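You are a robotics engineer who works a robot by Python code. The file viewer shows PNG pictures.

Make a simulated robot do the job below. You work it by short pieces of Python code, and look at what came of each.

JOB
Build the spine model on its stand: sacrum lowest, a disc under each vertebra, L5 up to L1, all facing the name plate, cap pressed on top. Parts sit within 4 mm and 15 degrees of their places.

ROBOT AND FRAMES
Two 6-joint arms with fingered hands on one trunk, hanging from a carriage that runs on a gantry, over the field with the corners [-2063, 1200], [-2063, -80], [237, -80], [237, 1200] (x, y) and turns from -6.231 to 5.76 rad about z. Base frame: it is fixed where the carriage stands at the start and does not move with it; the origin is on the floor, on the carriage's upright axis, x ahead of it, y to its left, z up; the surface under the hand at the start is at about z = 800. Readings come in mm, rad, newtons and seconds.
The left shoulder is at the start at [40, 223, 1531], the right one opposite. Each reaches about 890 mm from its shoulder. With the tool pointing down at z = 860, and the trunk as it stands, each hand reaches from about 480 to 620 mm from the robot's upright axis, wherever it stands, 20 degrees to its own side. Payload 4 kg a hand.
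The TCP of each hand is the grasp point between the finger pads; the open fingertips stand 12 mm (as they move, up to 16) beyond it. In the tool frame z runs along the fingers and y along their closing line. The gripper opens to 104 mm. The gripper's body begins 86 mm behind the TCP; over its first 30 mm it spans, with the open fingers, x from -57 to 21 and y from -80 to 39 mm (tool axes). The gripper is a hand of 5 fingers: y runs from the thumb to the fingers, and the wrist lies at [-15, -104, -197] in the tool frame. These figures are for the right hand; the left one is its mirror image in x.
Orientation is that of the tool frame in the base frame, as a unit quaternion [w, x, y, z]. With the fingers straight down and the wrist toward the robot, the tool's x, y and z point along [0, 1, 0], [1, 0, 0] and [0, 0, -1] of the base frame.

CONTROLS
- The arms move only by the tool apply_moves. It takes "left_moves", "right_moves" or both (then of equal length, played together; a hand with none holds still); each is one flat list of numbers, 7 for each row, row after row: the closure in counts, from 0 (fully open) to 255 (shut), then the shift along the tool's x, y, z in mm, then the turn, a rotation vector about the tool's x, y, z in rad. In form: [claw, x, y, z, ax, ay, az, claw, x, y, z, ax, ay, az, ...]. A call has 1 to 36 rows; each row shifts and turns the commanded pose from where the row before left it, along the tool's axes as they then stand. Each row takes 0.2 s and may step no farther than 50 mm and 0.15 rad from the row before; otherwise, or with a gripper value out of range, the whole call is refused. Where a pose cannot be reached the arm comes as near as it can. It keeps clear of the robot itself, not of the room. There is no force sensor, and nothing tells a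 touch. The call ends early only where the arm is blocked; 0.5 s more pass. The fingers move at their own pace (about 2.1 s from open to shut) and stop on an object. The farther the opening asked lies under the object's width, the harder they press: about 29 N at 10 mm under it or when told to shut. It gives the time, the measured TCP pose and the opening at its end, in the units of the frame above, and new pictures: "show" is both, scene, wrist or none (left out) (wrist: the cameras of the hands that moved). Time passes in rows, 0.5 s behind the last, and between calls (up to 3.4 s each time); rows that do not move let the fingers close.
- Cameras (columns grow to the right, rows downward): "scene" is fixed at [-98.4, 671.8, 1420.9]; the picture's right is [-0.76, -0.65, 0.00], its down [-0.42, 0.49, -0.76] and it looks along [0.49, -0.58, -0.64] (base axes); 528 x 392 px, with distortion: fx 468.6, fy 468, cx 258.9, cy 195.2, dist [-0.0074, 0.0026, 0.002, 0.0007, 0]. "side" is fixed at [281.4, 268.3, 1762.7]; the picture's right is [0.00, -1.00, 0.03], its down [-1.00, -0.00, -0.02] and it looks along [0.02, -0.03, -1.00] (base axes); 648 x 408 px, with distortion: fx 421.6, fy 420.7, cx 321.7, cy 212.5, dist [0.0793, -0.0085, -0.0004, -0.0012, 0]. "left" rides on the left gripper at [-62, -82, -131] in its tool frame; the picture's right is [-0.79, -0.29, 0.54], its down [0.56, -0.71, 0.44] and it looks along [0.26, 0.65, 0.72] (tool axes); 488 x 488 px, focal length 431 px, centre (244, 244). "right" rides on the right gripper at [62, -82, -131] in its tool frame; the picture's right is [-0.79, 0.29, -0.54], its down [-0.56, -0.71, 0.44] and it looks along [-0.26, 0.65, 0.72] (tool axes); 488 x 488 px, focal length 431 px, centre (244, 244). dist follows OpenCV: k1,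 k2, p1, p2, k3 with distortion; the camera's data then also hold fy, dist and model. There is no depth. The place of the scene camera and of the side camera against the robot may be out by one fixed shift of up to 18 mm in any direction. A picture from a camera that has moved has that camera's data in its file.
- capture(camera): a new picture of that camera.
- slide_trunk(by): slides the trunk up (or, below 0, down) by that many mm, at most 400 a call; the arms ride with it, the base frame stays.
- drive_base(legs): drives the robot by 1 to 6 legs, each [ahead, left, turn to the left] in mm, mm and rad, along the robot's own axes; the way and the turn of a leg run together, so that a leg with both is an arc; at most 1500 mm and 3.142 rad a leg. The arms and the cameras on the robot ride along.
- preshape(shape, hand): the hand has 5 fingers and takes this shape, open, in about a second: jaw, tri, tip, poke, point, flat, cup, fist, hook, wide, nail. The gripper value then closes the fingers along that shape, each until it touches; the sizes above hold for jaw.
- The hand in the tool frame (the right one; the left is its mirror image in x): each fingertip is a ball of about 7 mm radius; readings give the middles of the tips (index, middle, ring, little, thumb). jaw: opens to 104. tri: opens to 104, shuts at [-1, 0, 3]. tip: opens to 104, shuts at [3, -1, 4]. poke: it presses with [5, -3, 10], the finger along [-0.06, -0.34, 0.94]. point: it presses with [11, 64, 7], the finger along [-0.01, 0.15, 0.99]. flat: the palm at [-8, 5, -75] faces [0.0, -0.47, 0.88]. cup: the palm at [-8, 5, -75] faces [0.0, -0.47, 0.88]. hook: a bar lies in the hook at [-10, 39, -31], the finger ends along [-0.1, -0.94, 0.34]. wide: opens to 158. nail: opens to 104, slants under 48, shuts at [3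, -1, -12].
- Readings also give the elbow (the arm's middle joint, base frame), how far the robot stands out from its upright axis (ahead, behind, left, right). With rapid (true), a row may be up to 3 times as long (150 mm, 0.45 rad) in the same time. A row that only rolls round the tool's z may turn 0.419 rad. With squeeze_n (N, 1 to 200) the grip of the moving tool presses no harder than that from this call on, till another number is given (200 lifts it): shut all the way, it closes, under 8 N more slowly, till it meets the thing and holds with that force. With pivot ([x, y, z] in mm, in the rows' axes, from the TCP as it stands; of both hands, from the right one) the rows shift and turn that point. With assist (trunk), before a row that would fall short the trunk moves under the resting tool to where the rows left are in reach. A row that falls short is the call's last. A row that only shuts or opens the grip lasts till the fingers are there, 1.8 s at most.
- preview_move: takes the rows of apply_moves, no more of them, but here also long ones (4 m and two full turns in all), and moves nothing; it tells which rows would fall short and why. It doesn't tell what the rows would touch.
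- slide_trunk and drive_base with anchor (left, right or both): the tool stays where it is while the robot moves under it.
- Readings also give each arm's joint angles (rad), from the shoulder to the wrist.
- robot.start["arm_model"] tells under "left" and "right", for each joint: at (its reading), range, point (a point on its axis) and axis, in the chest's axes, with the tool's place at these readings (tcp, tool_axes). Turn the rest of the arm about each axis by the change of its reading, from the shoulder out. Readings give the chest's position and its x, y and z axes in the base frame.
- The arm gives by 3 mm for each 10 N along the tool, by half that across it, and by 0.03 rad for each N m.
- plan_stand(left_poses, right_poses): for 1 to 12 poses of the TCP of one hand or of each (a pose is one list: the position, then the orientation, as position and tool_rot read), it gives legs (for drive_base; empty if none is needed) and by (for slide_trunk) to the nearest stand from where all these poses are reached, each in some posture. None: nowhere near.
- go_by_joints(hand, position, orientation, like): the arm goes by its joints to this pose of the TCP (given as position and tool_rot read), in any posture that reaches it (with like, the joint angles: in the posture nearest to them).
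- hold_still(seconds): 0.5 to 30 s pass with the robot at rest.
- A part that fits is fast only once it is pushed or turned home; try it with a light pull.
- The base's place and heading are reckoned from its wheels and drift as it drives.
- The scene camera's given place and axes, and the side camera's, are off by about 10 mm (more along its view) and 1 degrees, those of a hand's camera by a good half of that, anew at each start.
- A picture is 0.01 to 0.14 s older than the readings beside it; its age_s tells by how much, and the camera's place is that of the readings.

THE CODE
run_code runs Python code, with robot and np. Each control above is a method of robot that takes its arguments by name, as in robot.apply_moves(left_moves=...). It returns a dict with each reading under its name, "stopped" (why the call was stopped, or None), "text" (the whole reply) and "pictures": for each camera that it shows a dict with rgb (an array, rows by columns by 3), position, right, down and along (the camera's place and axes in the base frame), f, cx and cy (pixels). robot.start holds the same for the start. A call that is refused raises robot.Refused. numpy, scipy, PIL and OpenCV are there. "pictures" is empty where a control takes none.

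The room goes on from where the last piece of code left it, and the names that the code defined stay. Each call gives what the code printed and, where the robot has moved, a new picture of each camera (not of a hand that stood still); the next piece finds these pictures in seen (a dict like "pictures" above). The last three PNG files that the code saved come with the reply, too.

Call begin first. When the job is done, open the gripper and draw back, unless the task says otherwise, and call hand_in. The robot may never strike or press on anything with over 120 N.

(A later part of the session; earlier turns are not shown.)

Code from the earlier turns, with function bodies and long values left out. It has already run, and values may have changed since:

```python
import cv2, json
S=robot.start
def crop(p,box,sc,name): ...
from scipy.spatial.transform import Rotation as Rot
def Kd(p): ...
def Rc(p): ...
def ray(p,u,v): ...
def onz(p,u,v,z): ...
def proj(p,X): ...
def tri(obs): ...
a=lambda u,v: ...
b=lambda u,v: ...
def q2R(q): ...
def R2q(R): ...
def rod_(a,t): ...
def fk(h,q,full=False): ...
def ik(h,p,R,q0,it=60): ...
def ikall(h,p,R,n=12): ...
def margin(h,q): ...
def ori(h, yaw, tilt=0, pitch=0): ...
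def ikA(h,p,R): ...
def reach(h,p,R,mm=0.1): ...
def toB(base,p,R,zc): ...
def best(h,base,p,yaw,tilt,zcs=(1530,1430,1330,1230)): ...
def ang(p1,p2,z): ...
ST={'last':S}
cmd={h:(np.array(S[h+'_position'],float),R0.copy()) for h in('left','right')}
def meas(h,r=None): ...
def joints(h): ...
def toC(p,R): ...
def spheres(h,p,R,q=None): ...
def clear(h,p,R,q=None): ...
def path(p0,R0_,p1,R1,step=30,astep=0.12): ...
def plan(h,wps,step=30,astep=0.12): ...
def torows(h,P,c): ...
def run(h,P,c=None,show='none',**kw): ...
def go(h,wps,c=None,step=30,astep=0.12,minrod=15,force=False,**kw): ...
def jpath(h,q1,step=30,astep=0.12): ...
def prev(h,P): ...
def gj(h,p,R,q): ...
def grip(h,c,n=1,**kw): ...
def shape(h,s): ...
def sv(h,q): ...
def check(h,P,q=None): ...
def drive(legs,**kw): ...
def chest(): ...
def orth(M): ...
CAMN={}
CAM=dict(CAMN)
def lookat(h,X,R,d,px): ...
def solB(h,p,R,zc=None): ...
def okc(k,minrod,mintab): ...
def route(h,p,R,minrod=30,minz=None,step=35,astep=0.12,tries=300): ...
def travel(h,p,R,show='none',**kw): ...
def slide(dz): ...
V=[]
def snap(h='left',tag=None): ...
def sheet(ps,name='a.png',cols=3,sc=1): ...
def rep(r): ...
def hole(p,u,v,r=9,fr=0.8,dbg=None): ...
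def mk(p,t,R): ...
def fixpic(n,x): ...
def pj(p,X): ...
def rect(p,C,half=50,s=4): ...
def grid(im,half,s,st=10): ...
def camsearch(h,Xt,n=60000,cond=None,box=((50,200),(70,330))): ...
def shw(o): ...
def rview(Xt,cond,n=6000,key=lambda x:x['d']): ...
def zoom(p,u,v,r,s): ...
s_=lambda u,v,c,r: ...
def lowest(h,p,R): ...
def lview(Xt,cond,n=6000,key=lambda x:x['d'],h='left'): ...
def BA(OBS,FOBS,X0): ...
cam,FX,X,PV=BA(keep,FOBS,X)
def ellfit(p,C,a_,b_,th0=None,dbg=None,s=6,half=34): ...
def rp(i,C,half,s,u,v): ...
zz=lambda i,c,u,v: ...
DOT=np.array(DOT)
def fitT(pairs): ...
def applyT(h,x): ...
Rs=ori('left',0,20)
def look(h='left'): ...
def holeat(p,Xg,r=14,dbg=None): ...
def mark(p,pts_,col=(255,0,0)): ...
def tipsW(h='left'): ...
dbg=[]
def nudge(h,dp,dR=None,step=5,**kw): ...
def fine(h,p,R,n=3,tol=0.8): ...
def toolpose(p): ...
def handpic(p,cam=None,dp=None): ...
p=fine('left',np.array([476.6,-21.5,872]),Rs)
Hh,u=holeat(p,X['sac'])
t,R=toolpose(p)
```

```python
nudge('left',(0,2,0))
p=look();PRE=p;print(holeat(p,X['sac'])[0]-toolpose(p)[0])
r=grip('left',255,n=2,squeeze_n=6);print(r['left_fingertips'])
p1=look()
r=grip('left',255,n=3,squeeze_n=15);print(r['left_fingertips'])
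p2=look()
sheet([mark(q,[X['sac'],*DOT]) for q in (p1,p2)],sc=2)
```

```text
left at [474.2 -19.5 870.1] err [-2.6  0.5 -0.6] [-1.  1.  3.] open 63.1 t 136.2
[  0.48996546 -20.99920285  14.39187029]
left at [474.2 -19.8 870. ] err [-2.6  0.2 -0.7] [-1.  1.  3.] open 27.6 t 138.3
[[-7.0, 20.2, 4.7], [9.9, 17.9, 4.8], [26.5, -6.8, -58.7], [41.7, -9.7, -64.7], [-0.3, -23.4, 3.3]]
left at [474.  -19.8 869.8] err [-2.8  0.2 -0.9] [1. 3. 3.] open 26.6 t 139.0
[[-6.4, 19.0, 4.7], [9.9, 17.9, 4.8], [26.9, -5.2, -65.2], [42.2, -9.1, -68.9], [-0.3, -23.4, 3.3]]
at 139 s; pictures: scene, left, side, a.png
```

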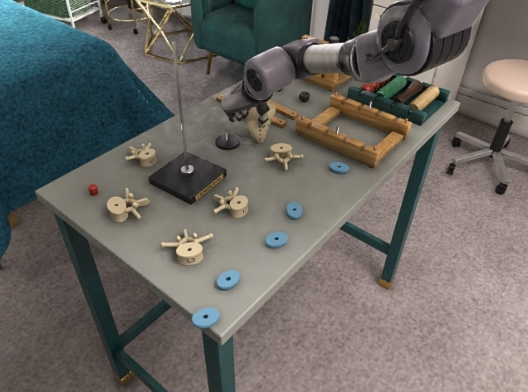

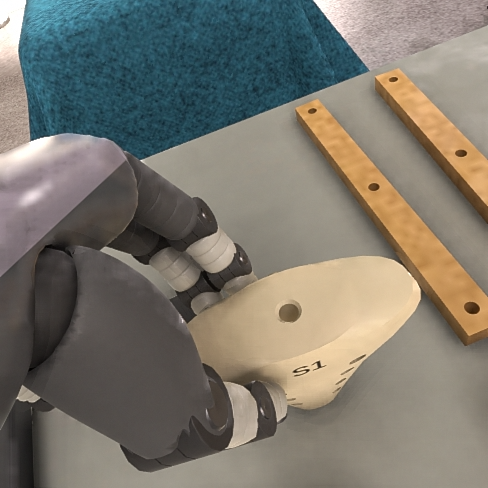

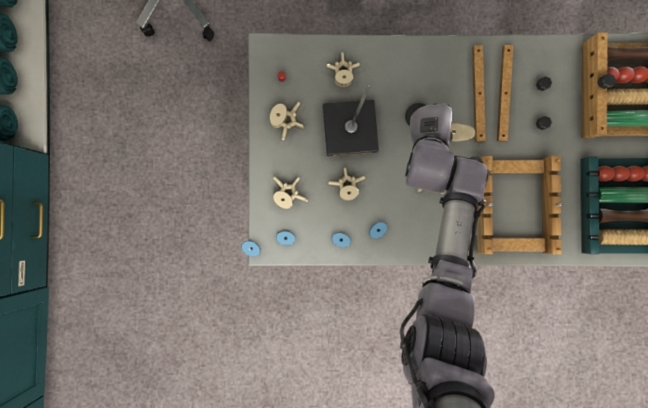

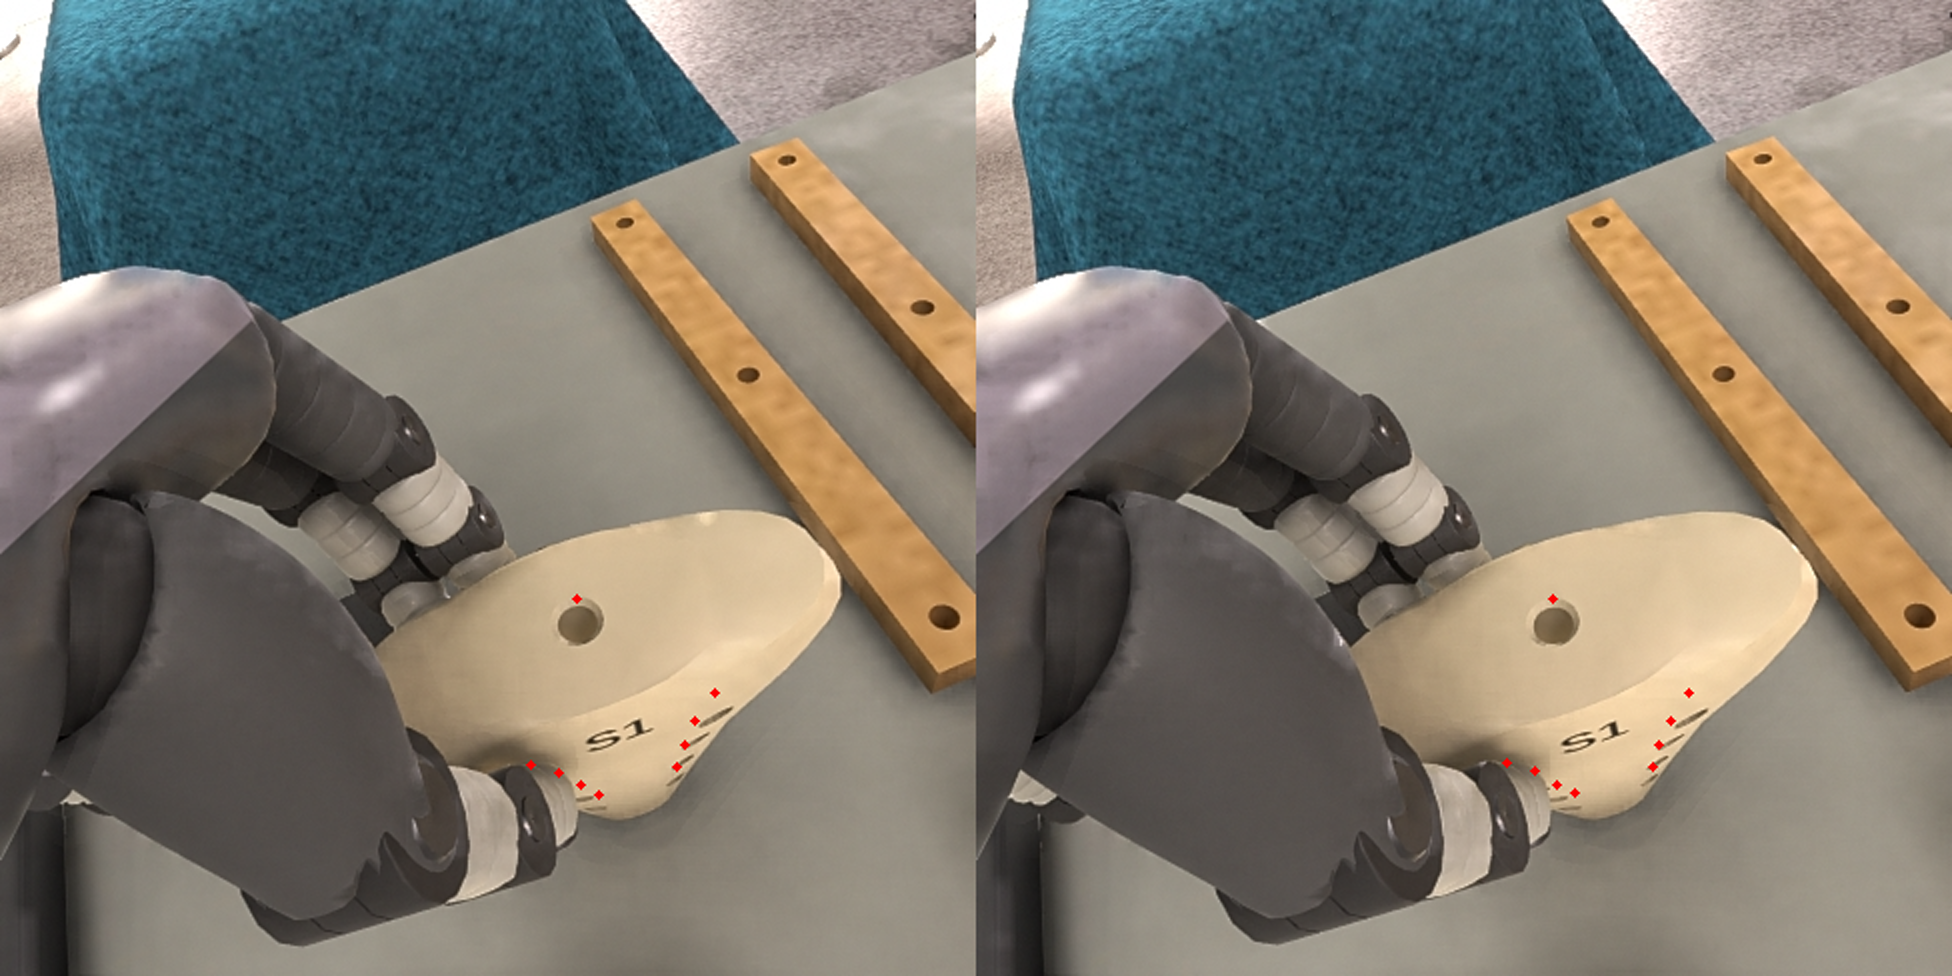

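```python
p0_,R_=cmd['left']
go('left',[(p0_+[0,0,30],R_)],step=6)
p3=look()
go('left',[(p0_+[0,0,120],R_)],step=15)
p4=look();print(ST['last']['left_fingertips'])
sheet([zoom(q,320,340,110,4) for q in (p3,p4)])
sheet([zoom(robot.capture(camera='scene')['pictures']['scene'],265,70,60,6)],'b.png')
```

```text
left at [476.6 -21.1 902.3] err [-0.2 -1.1  1.6] [1. 3. 3.] open 26.5 t 140.5
left at [477.4 -22.8 989.6] err [ 0.6 -2.8 -1.1] [ 2.  0. -3.] open 12.7 t 142.1
[[-6.1, 10.3, 2.8], [9.7, 9.9, 2.9], [24.9, -7.4, -59.8], [42.6, -8.7, -65.2], [-0.5, -10.5, 1.6]]
at 143 s; pictures: scene, left, side, a.png, b.png
```

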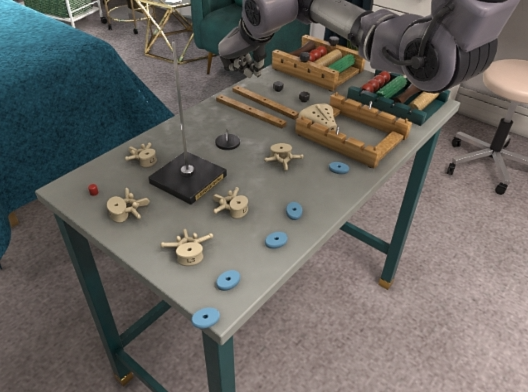

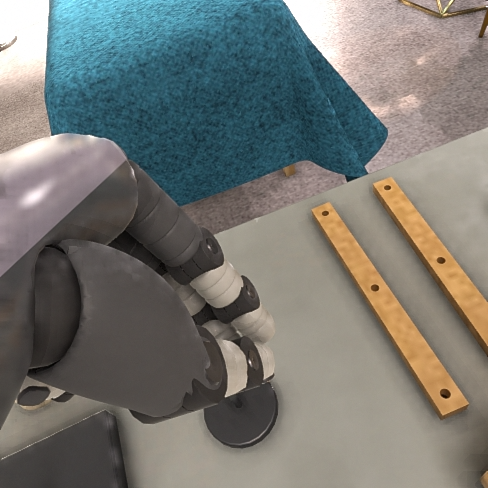

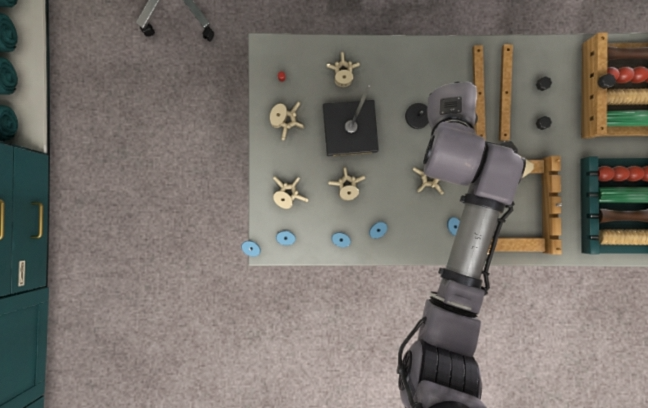

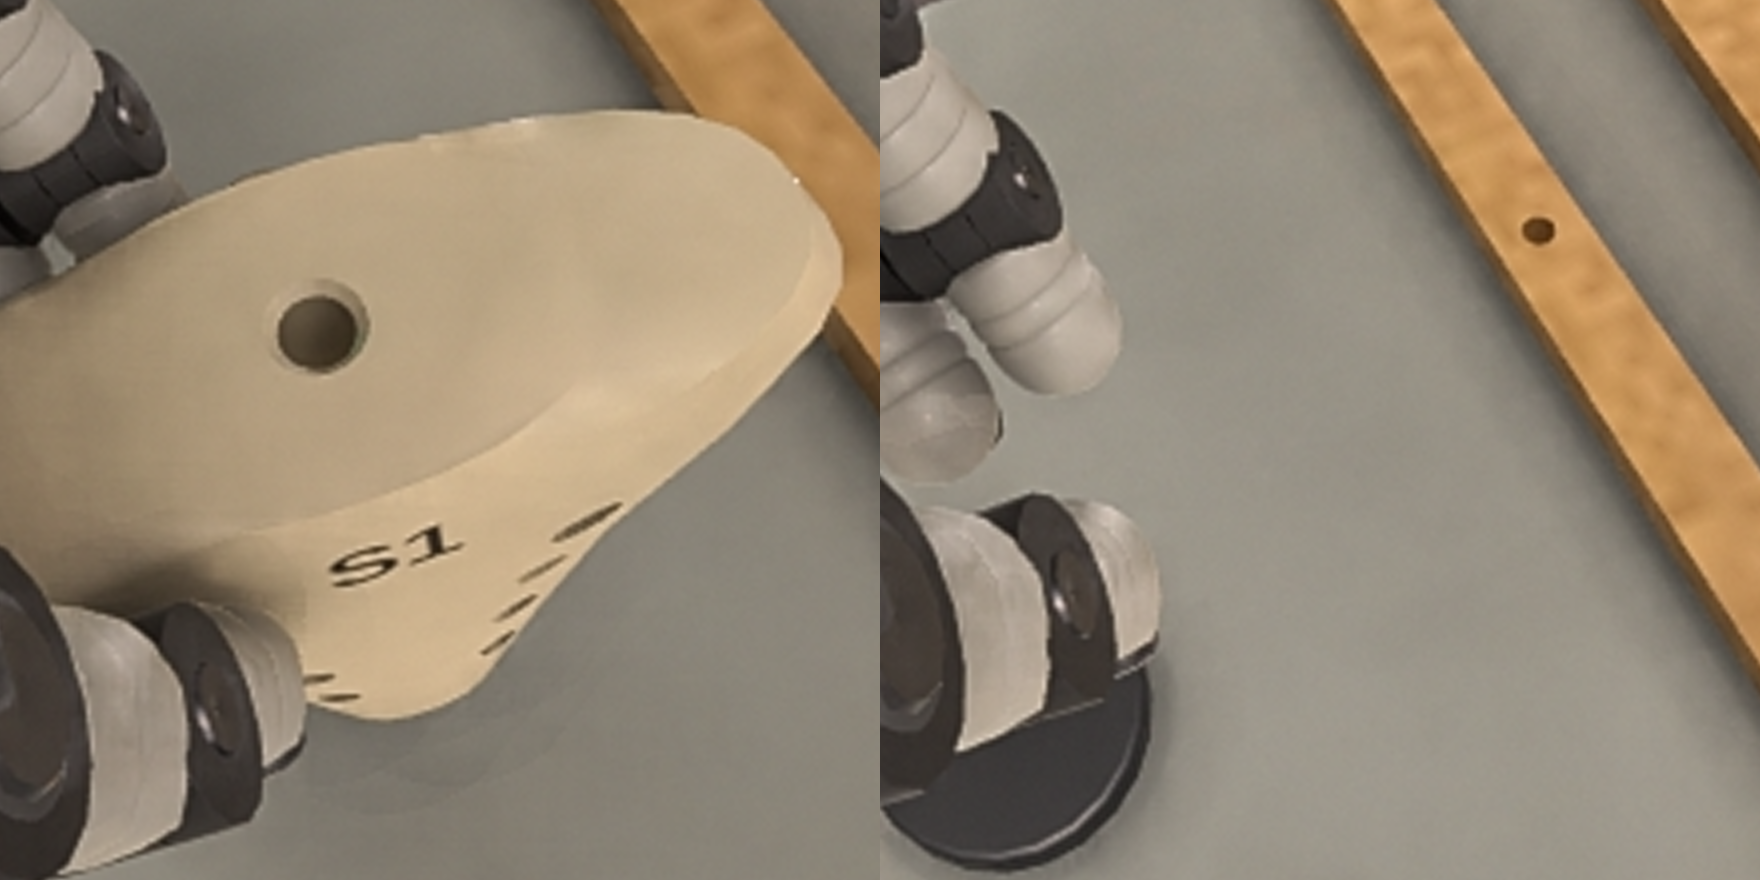

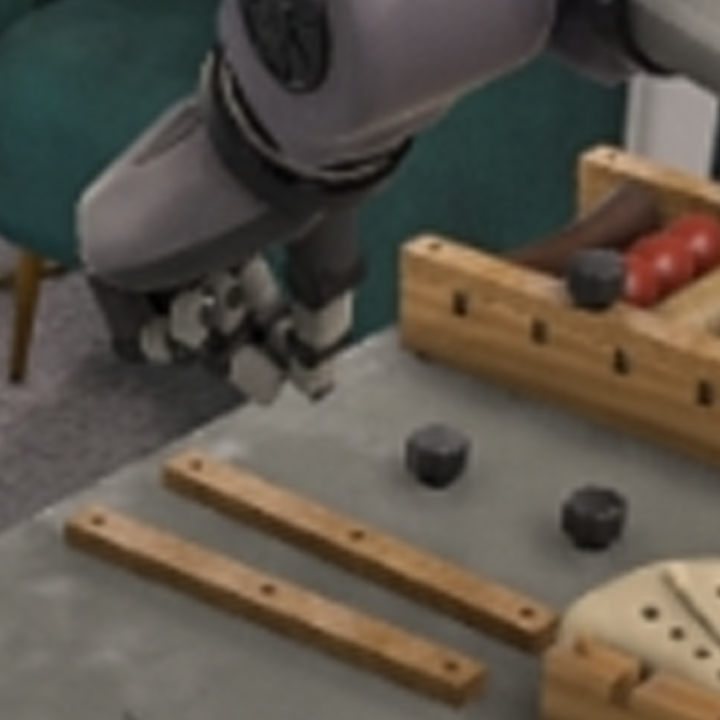

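```python
grip('left',0)
pr=look('right')
travel('left',np.array([380,150,1050.]),ori('left',-20,10),minrod=45)
sc2=robot.capture(camera='scene')['pictures']['scene'];sd2_=robot.capture(camera='side')['pictures']['side']
sheet([zoom(S['pictures']['side'],500,170,90,5),zoom(sd2_,500,170,90,5),zoom(S['pictures']['scene'],335,125,75,6),zoom(sc2,335,125,75,6)],cols=2)
sheet([pr],'b.png',sc=2)
```

```text
left at [477.3 -22.8 989.2] err [ 0.5 -2.8 -1.5] [-1.  3. -4.] open 98.6 t 147.7
Traceback (most recent call last):
  File "code40", line 4, in <module>
    travel('left',np.array([380,150,1050.]),ori('left',-20,10),minrod=45)
    ~~~~~~^^^^^^^^^^^^^^^^^^^^^^^^^^^^^^^^^^^^^^^^^^^^^^^^^^^^^^^^^^^^^^^
  File "code17", line 37, in travel
    def travel(h,p,R,show='none',**kw): return run(h,route(h,p,R,**kw),show=show)
                                                     ~~~~~^^^^^^^^^^^^
  File "code17", line 36, in route
    raise RuntimeError('no route')
RuntimeError: no route
at 148 s; pictures: scene, left, side
```

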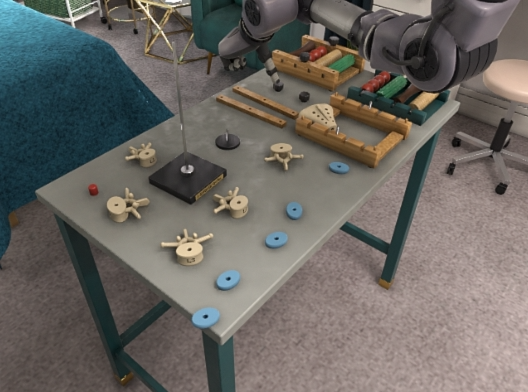

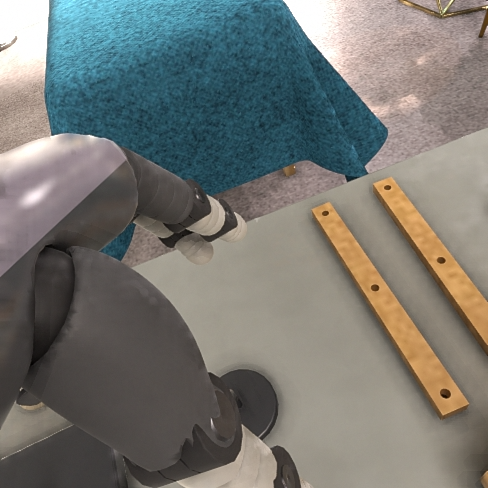

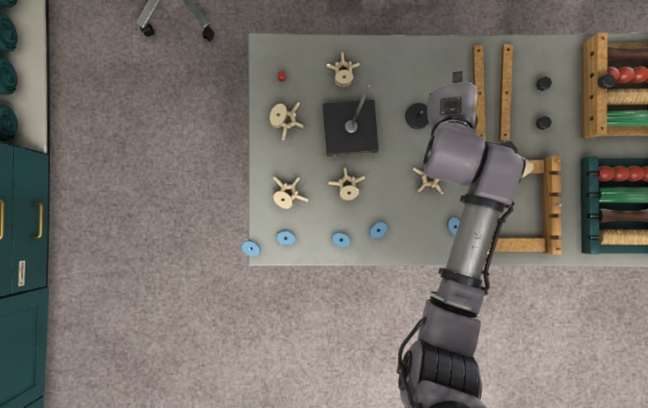

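```python
travel('left',np.array([345,230,1080.]),ori('left',-20,0),minrod=40)
sc2=robot.capture(camera='scene')['pictures']['scene'];sd2_=robot.capture(camera='side')['pictures']['side']
sheet([zoom(S['pictures']['side'],500,170,90,5),zoom(sd2_,500,170,90,5),zoom(S['pictures']['scene'],335,125,75,6),zoom(sc2,335,125,75,6)],cols=2)
```

```text
left at [ 345.2  229.4 1079.7] err [ 0.2 -0.6 -0.3] [ 4. -2.  1.] open 98.6 t 150.9
at 151 s; pictures: scene, left, side, a.png
```

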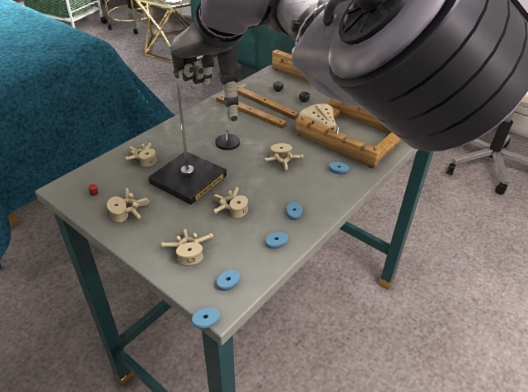

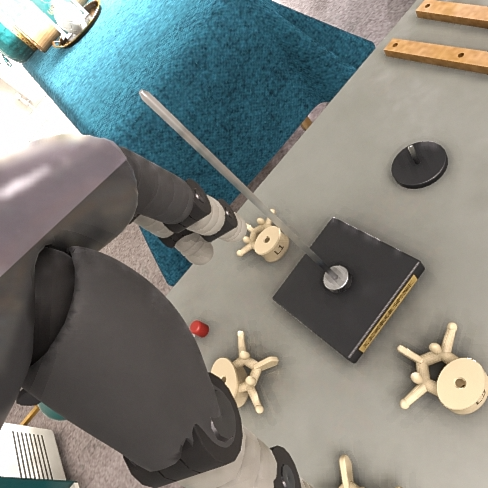

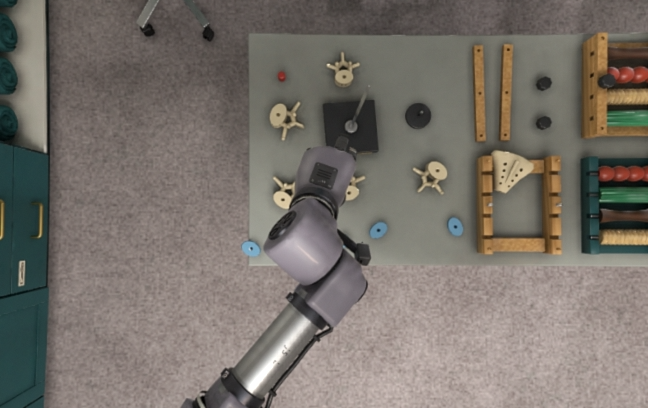

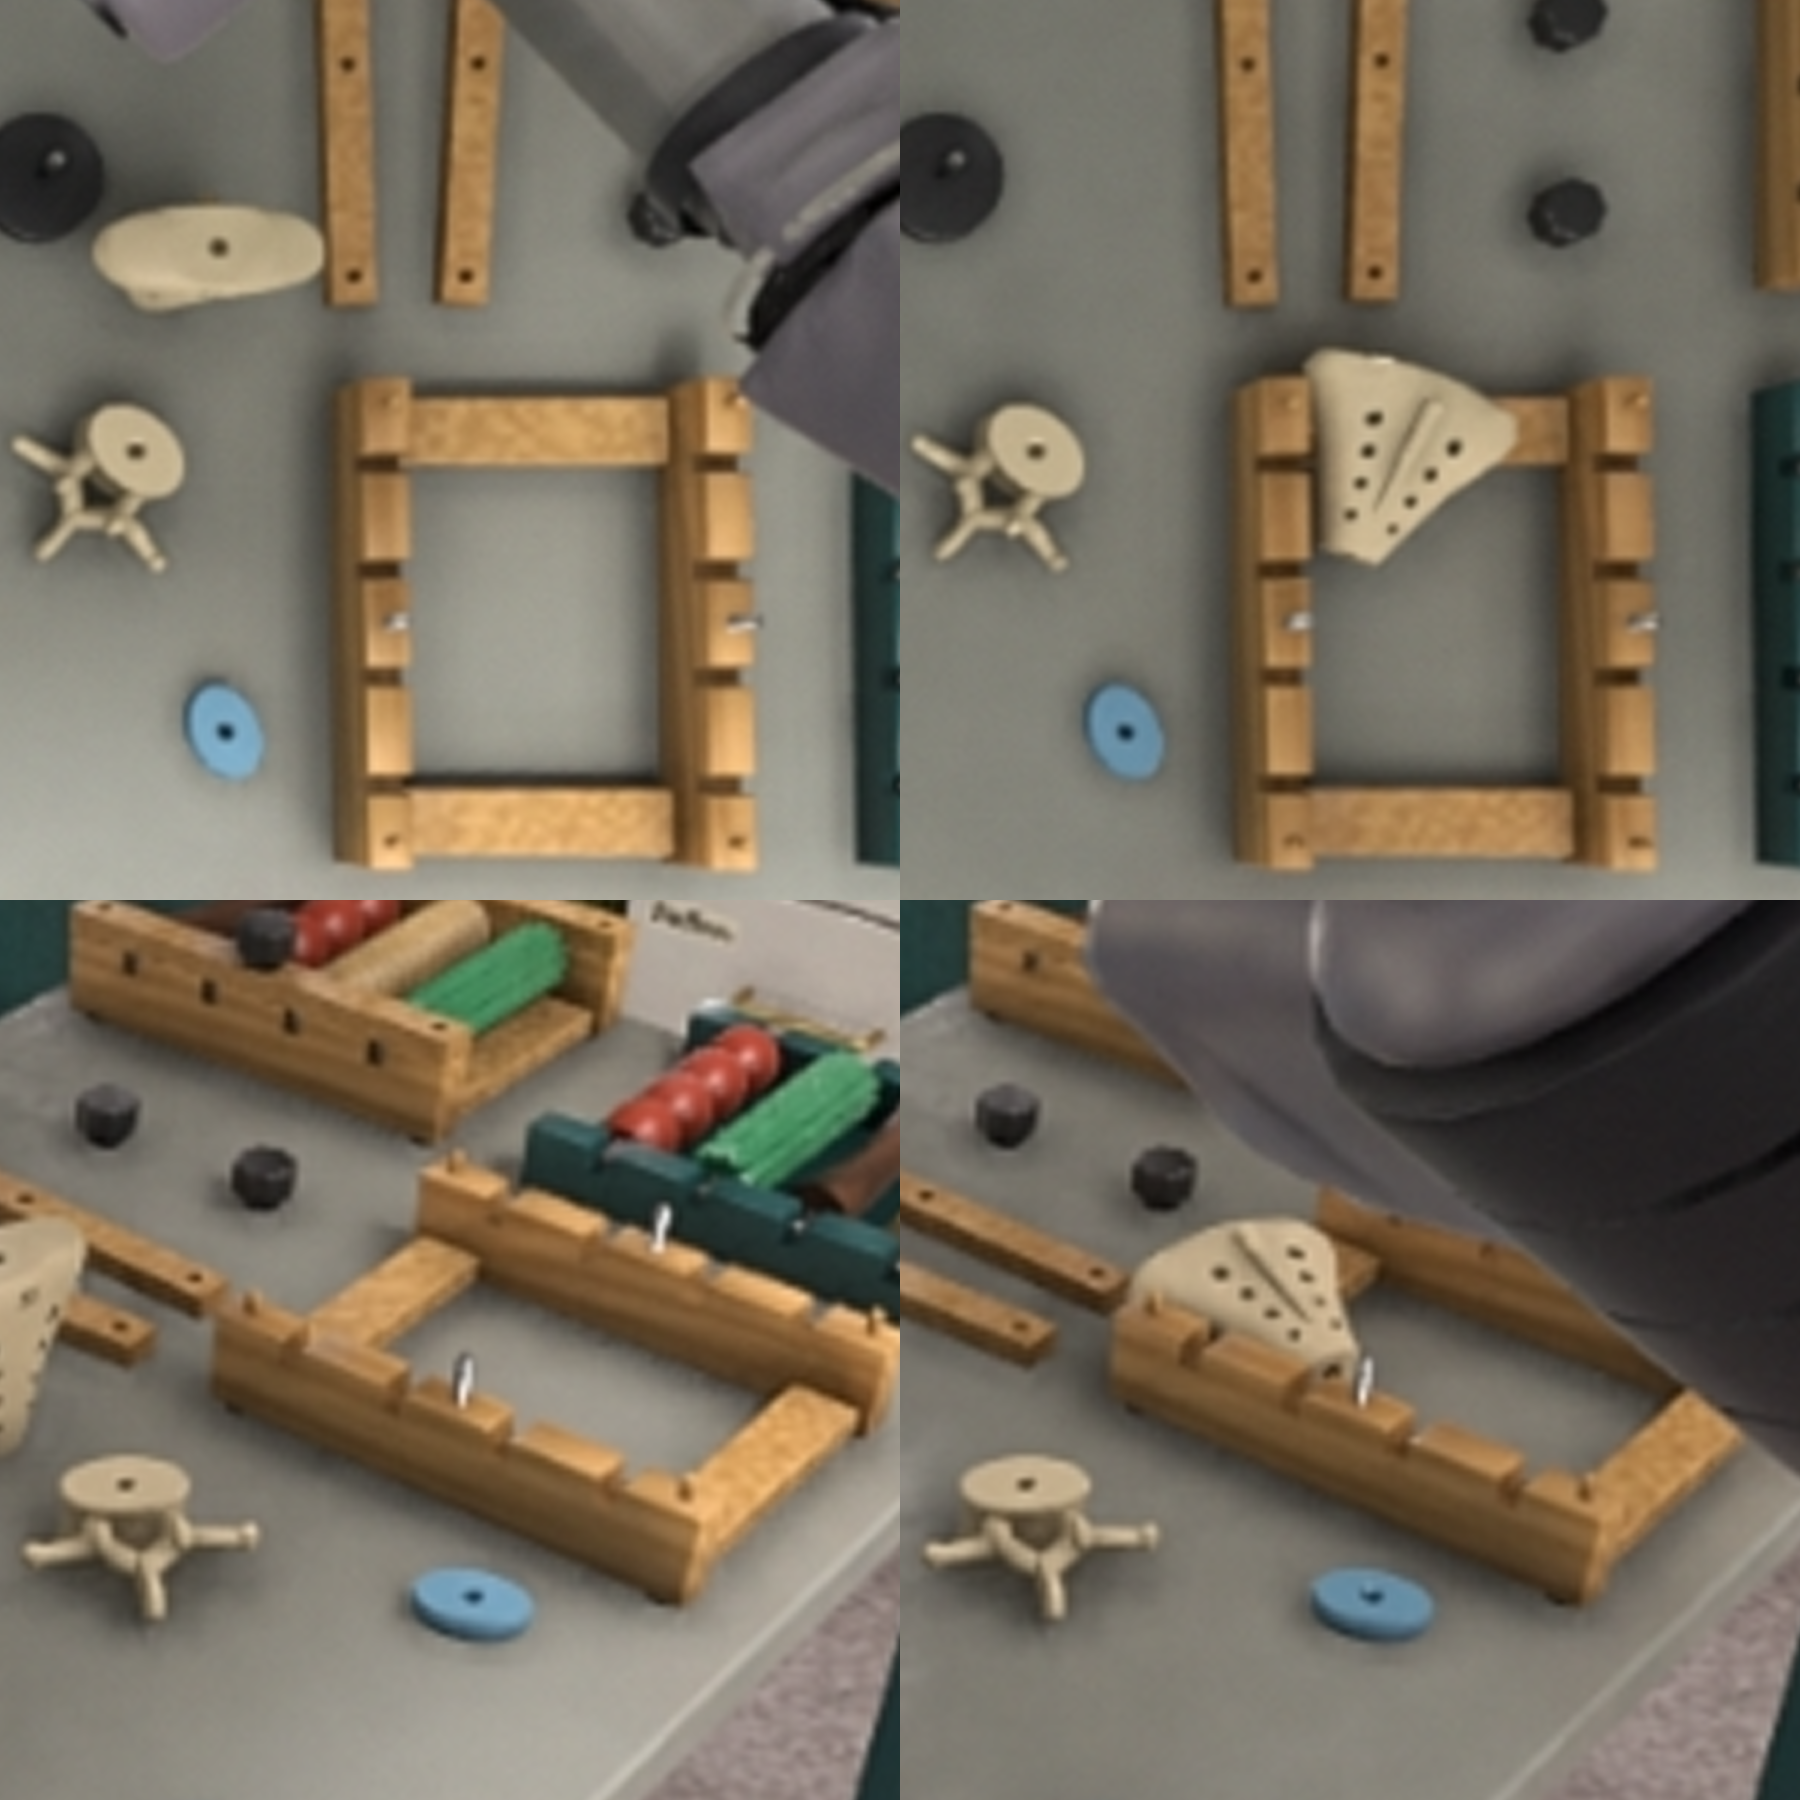

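```python
n0=len(V)
Xs=onz(FX['side'],510,168,850);print(Xs)
def rview(Xt,cond,n=8000,key=lambda x:x['d']):
    o=camsearch('right',np.array(Xt,float),n,cond,box=((100,170),(170,320)));o=[x for x in o if lowest('right',x['p'],x['R'])>910 and (x['q'][1]>-0.12 or x['q'][0]>0.55)];o.sort(key=key);shw(o[:1])
    for x in o[:5]:
        try: travel('right',x['p'],x['R'],minrod=60,tries=60);return look('right')
        except RuntimeError as e:print(e)
rview(Xs,lambda az,el,d,p,C:el>75 and d>260)
rview(Xs,lambda az,el,d,p,C:35<el<55 and d<400,key=lambda x:-x['az'])
rview(Xs,lambda az,el,d,p,C:30<el<50 and d<400,key=lambda x:x['az'])
sheet(V[n0:],cols=3,sc=1.35)
```

```text
[ 398.08802753 -178.03029695  850.        ]
{'d': 395, 'az': 85, 'el': 50, 'w': 125, 'tl': -24, 'pi': 0, 'px': array([128., 266.]), 'p': array([ 419., -308., 1057.]), 'q': array([ 0.77, -0.1 ,  0.83,  0.65, -1.81, -2.42])}
right at [ 419.8 -309.1 1057.8] err [ 1.  -1.1  1. ] [0. 3. 7.] open 98.3 t 155.0
{'d': 397, 'az': 23, 'el': 39, 'w': -2, 'tl': 34, 'pi': -17, 'px': array([125., 282.]), 'p': array([ 225., -292.,  983.]), 'q': array([-0.35,  0.02,  1.87,  0.86, -0.75, -0.33])}
right at [ 227.8 -294.4  984.4] err [ 2.7 -2.   1. ] [ 3. -3.  1.] open 98.3 t 159.4
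at 159 s; pictures: scene, right, side, a.png
```

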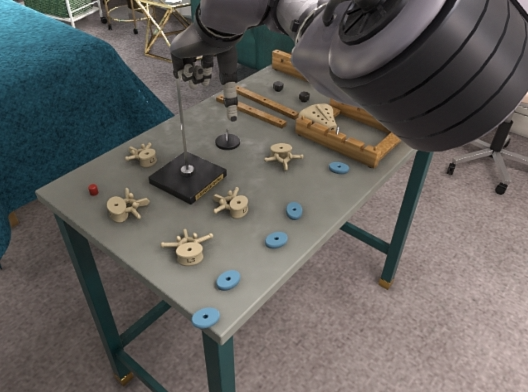

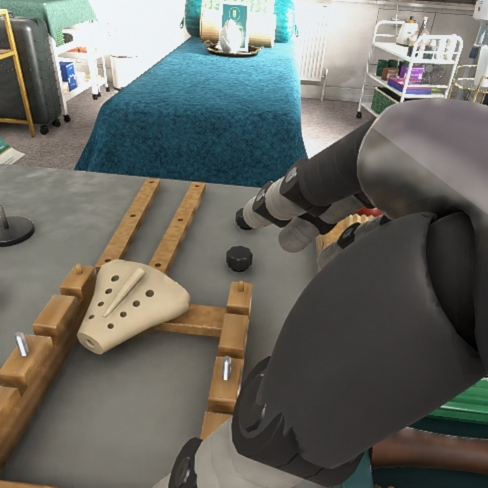

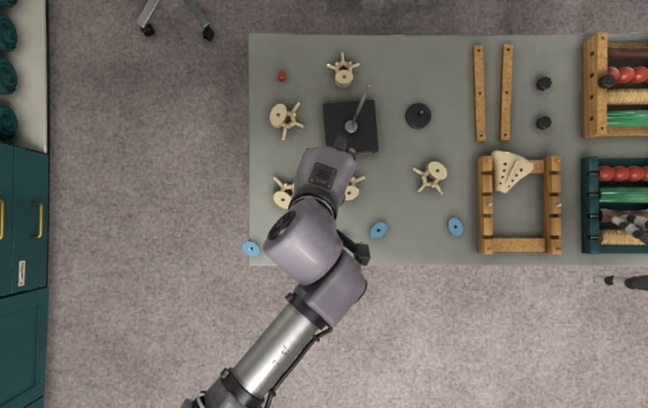

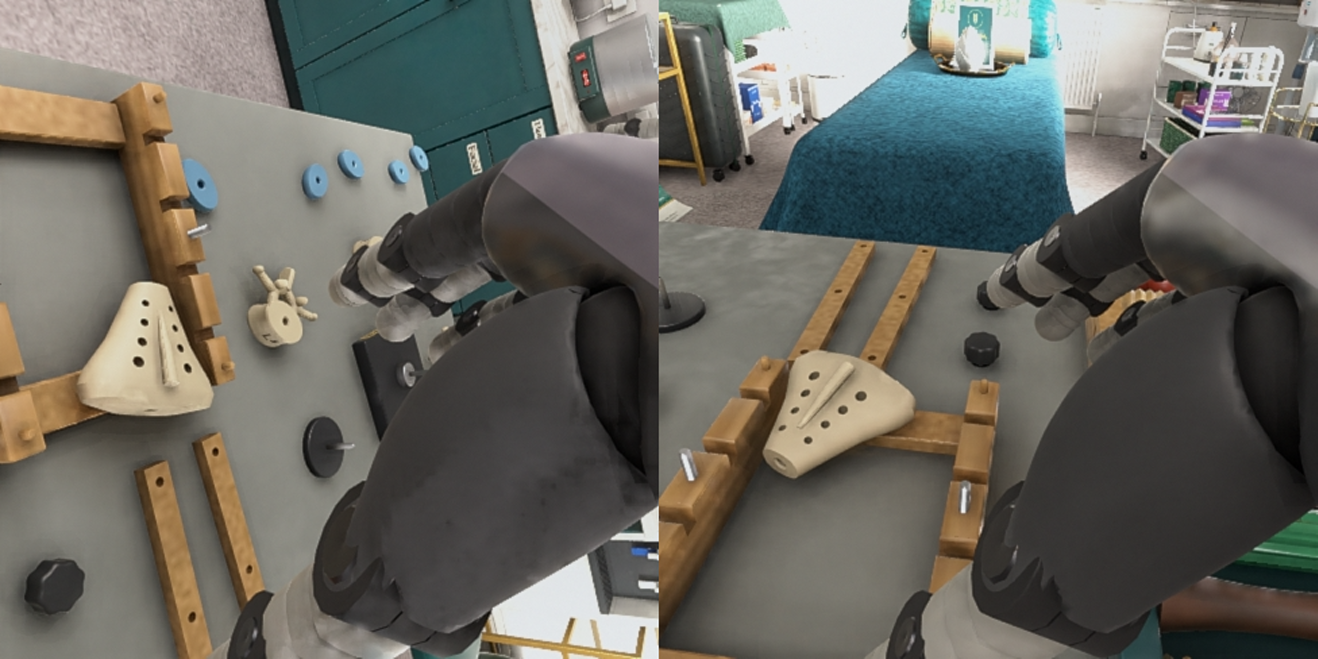

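```python
A_,B_=handpic(V[-2]),handpic(V[-1]);C_=dict(FX['side']);C_['rgb']=sd2_['rgb']
def zg(p,u,v,r,s):
    im=zoom(p,u,v,r,s).copy()
    for t in range(int(np.ceil((u-r)/10))*10,int(u+r),10):
        cv2.line(im,(int((t-u+r)*s),0),(int((t-u+r)*s),8),(255,0,0),1);cv2.putText(im,str(t),(int((t-u+r)*s)-12,22),0,0.4,(255,0,0),1)
    for t in range(int(np.ceil((v-r)/10))*10,int(v+r),10):
        cv2.line(im,(0,int((t-v+r)*s)),(8,int((t-v+r)*s)),(255,0,0),1);cv2.putText(im,str(t),(10,int((t-v+r)*s)+4),0,0.4,(255,0,0),1)
    return im
sheet([zoom(A_,110,260,75,6),zoom(B_,135,305,75,6)],'a.png')
sheet([zoom(C_,510,172,30,12)],'b.png')
```

```text
at 159 s; pictures: a.png, b.png
```

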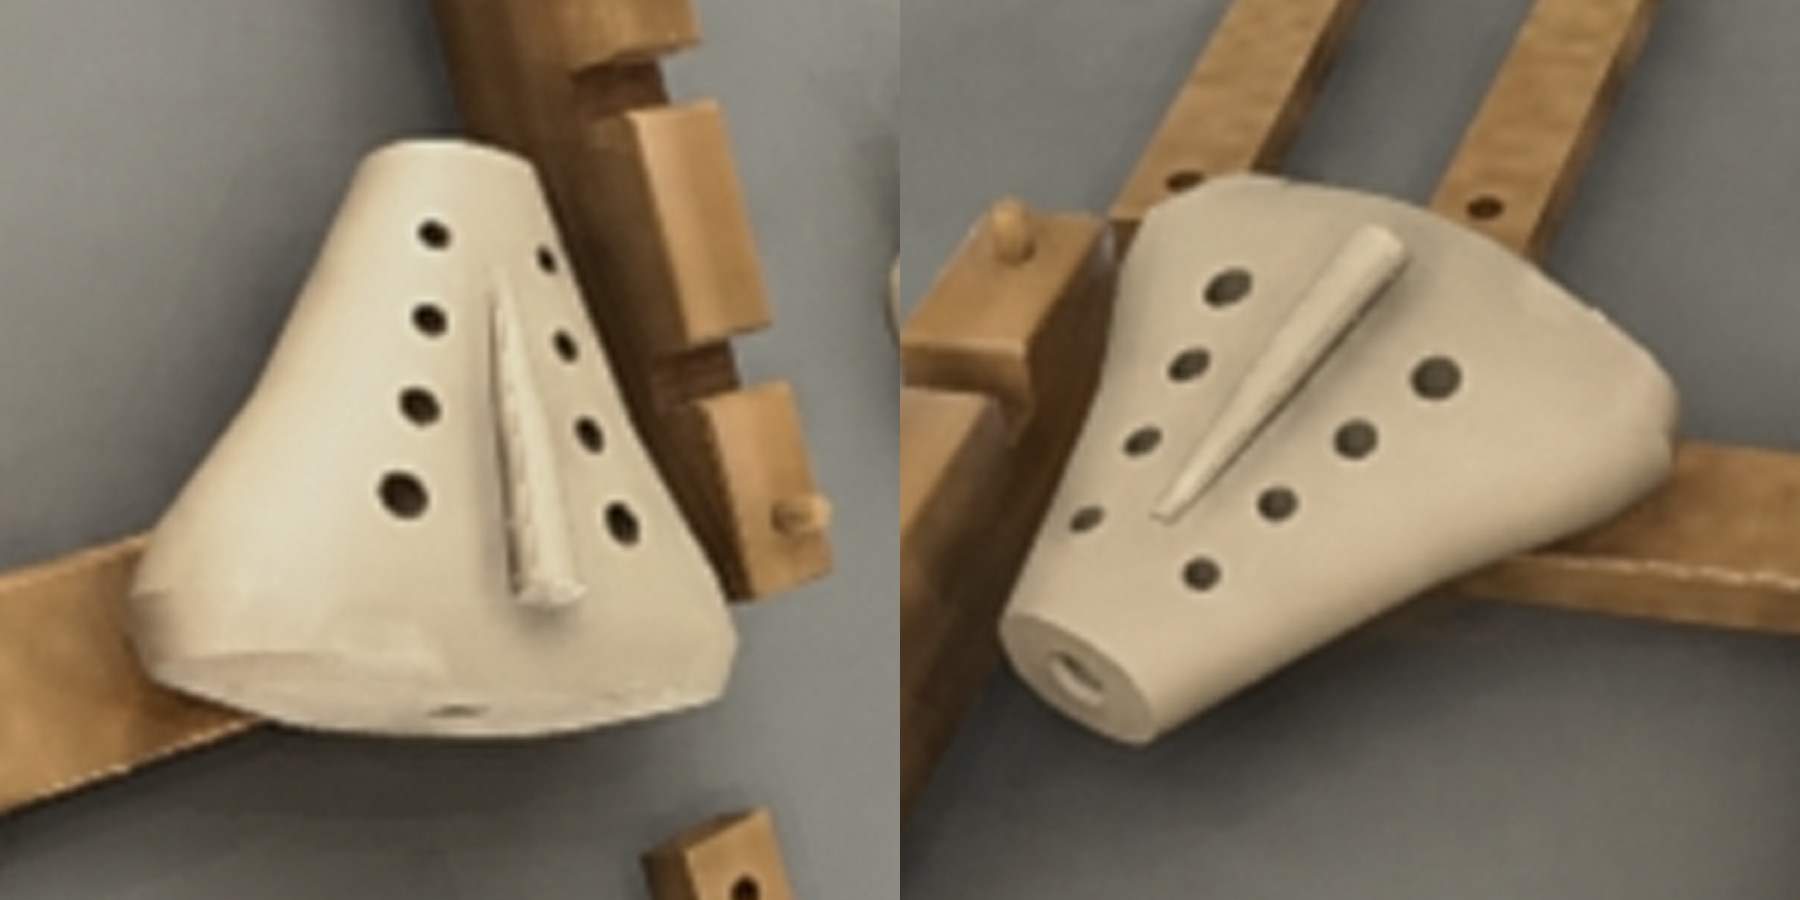

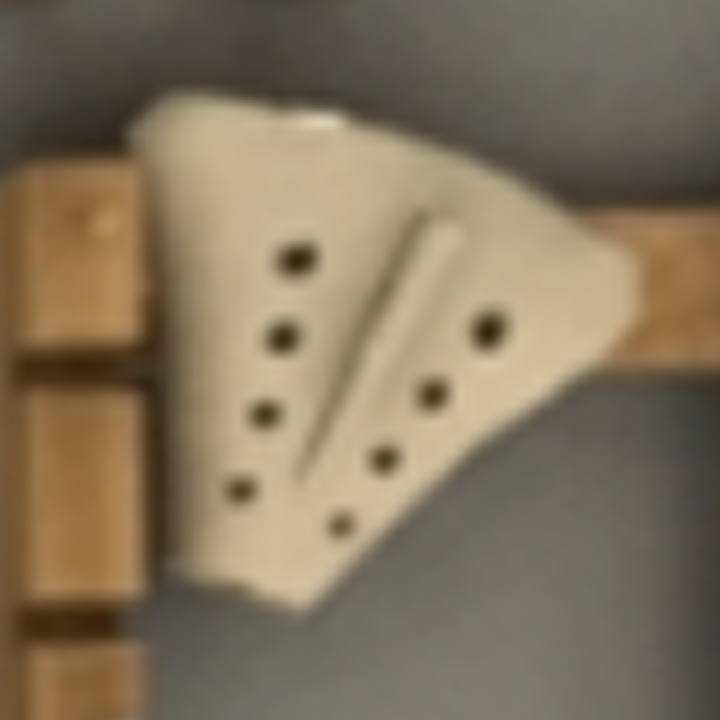

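```python
za=lambda u,v:(A_,110-75+u/6,260-75+v/6)
zb=lambda u,v:(B_,135-75+(u-900)/6,305-75+v/6)
zc=lambda u,v:(C_,510-30+u/12,172-30+v/12)
BD=[]
for ua,ub,uc in [((622,523),(1227,287),(297,260)),((588,435),(1189,365),(282,338)),((565,345),(1142,441),(264,414)),((546,259),(1086,519),(240,490)),
 ((403,495),(1436,377),(489,330)),((419,406),(1356,439),(432,395)),((429,319),(1277,503),(384,459)),((434,235),(1201,574),(342,525))]:
    x,e=tri([za(*ua),zb(*ub),zc(*uc)]);BD.append(x);print(x.round(1),np.round(e,1))
BD=np.array(BD);mid=(BD[:4]+BD[4:])/2;wv=(BD[:4]-BD[4:]).sum(0);wv/=np.linalg.norm(wv);print('mid',mid.round(1),'width dir',wv.round(3))
def onplane(o,P,n):
    c,r=ray(*o);return c+r*((P-c)@n)/(r@n)
Htop=onplane(za(455,711),mid.mean(0),wv);Htip=onplane(zb(1078,678),mid.mean(0),wv);print('top',Htop,'tip',Htip,np.linalg.norm(Htop-Htip))
print('crest',tri([za(545,595),zb(1383,240),zc(443,228)]))
for nm,ua,ub in (('rail corner in',(752,598),(1103,222)),('rail slot in',(700,402),(1026,345)),('peg',(822,513),(1008,205))):print(nm,tri([za(*ua),zb(*ub)]))
for z in (815,820,825): print(z,onz(*zb(1700,563),z).round(1),onz(*zb(1750,447),z).round(1),onz(*za(60,790),z).round(1),onz(*za(60,560),z).round(1))
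```

```text
[ 407.1 -167.2  849.4] [1.1 0.5 0.8]
[ 393.  -166.1  845.7] [1.1 0.5 0.9]
[ 379.  -164.   843.1] [1.2 0.4 1. ]
[ 365.3 -160.9  840.2] [1.1 0.5 0.8]
[ 394.1 -203.   847.9] [1.1 0.3 0.9]
[ 382.6 -194.2  844.7] [1.1 0.5 0.8]
[ 370.7 -186.6  842.1] [1.2 0.4 1. ]
[ 358.6 -179.9  839.5] [1.1 0.2 1. ]
mid [[ 400.6 -185.1  848.6]
 [ 387.8 -180.2  845.2]
 [ 374.9 -175.3  842.6]
 [ 361.9 -170.4  839.8]] width dir [0.342 0.939 0.036]
top [ 426.33262991 -193.79140628  834.40284999] tip [ 348.59614834 -165.17782785  827.49677222] 83.1227486708499
crest (array([ 412.48936404, -190.2749324 ,  856.91634636]), [0.8411113098493342, 0.728902759832648, 0.46966097119774625])
rail corner in (array([ 424.41501684, -141.14099488,  845.32590637]), [0.4289794866316349, 0.4289794866317049])
rail slot in (array([ 391.71466868, -143.10196707,  847.18736717]), [0.6744388700496743, 0.6744388700497794])
peg (array([ 413.77195901, -131.82801825,  855.50809821]), [0.16363247276215195, 0.16363247276222556])
815 [ 396.1 -241.6  815. ] [ 423.1 -244.3  815. ] [ 420.6 -243.7  815. ] [ 390.5 -235.2  815. ]
820 [ 391.1 -242.6  820. ] [ 417.6 -245.3  820. ] [ 419.9 -246.5  820. ] [ 390.4 -238.1  820. ]
825 [ 386.1 -243.6  825. ] [ 412.2 -246.3  825. ] [ 419.3 -249.3  825. ] [ 390.2 -241.   825. ]
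at 159 s; pictures: none, as the robot has not moved
```

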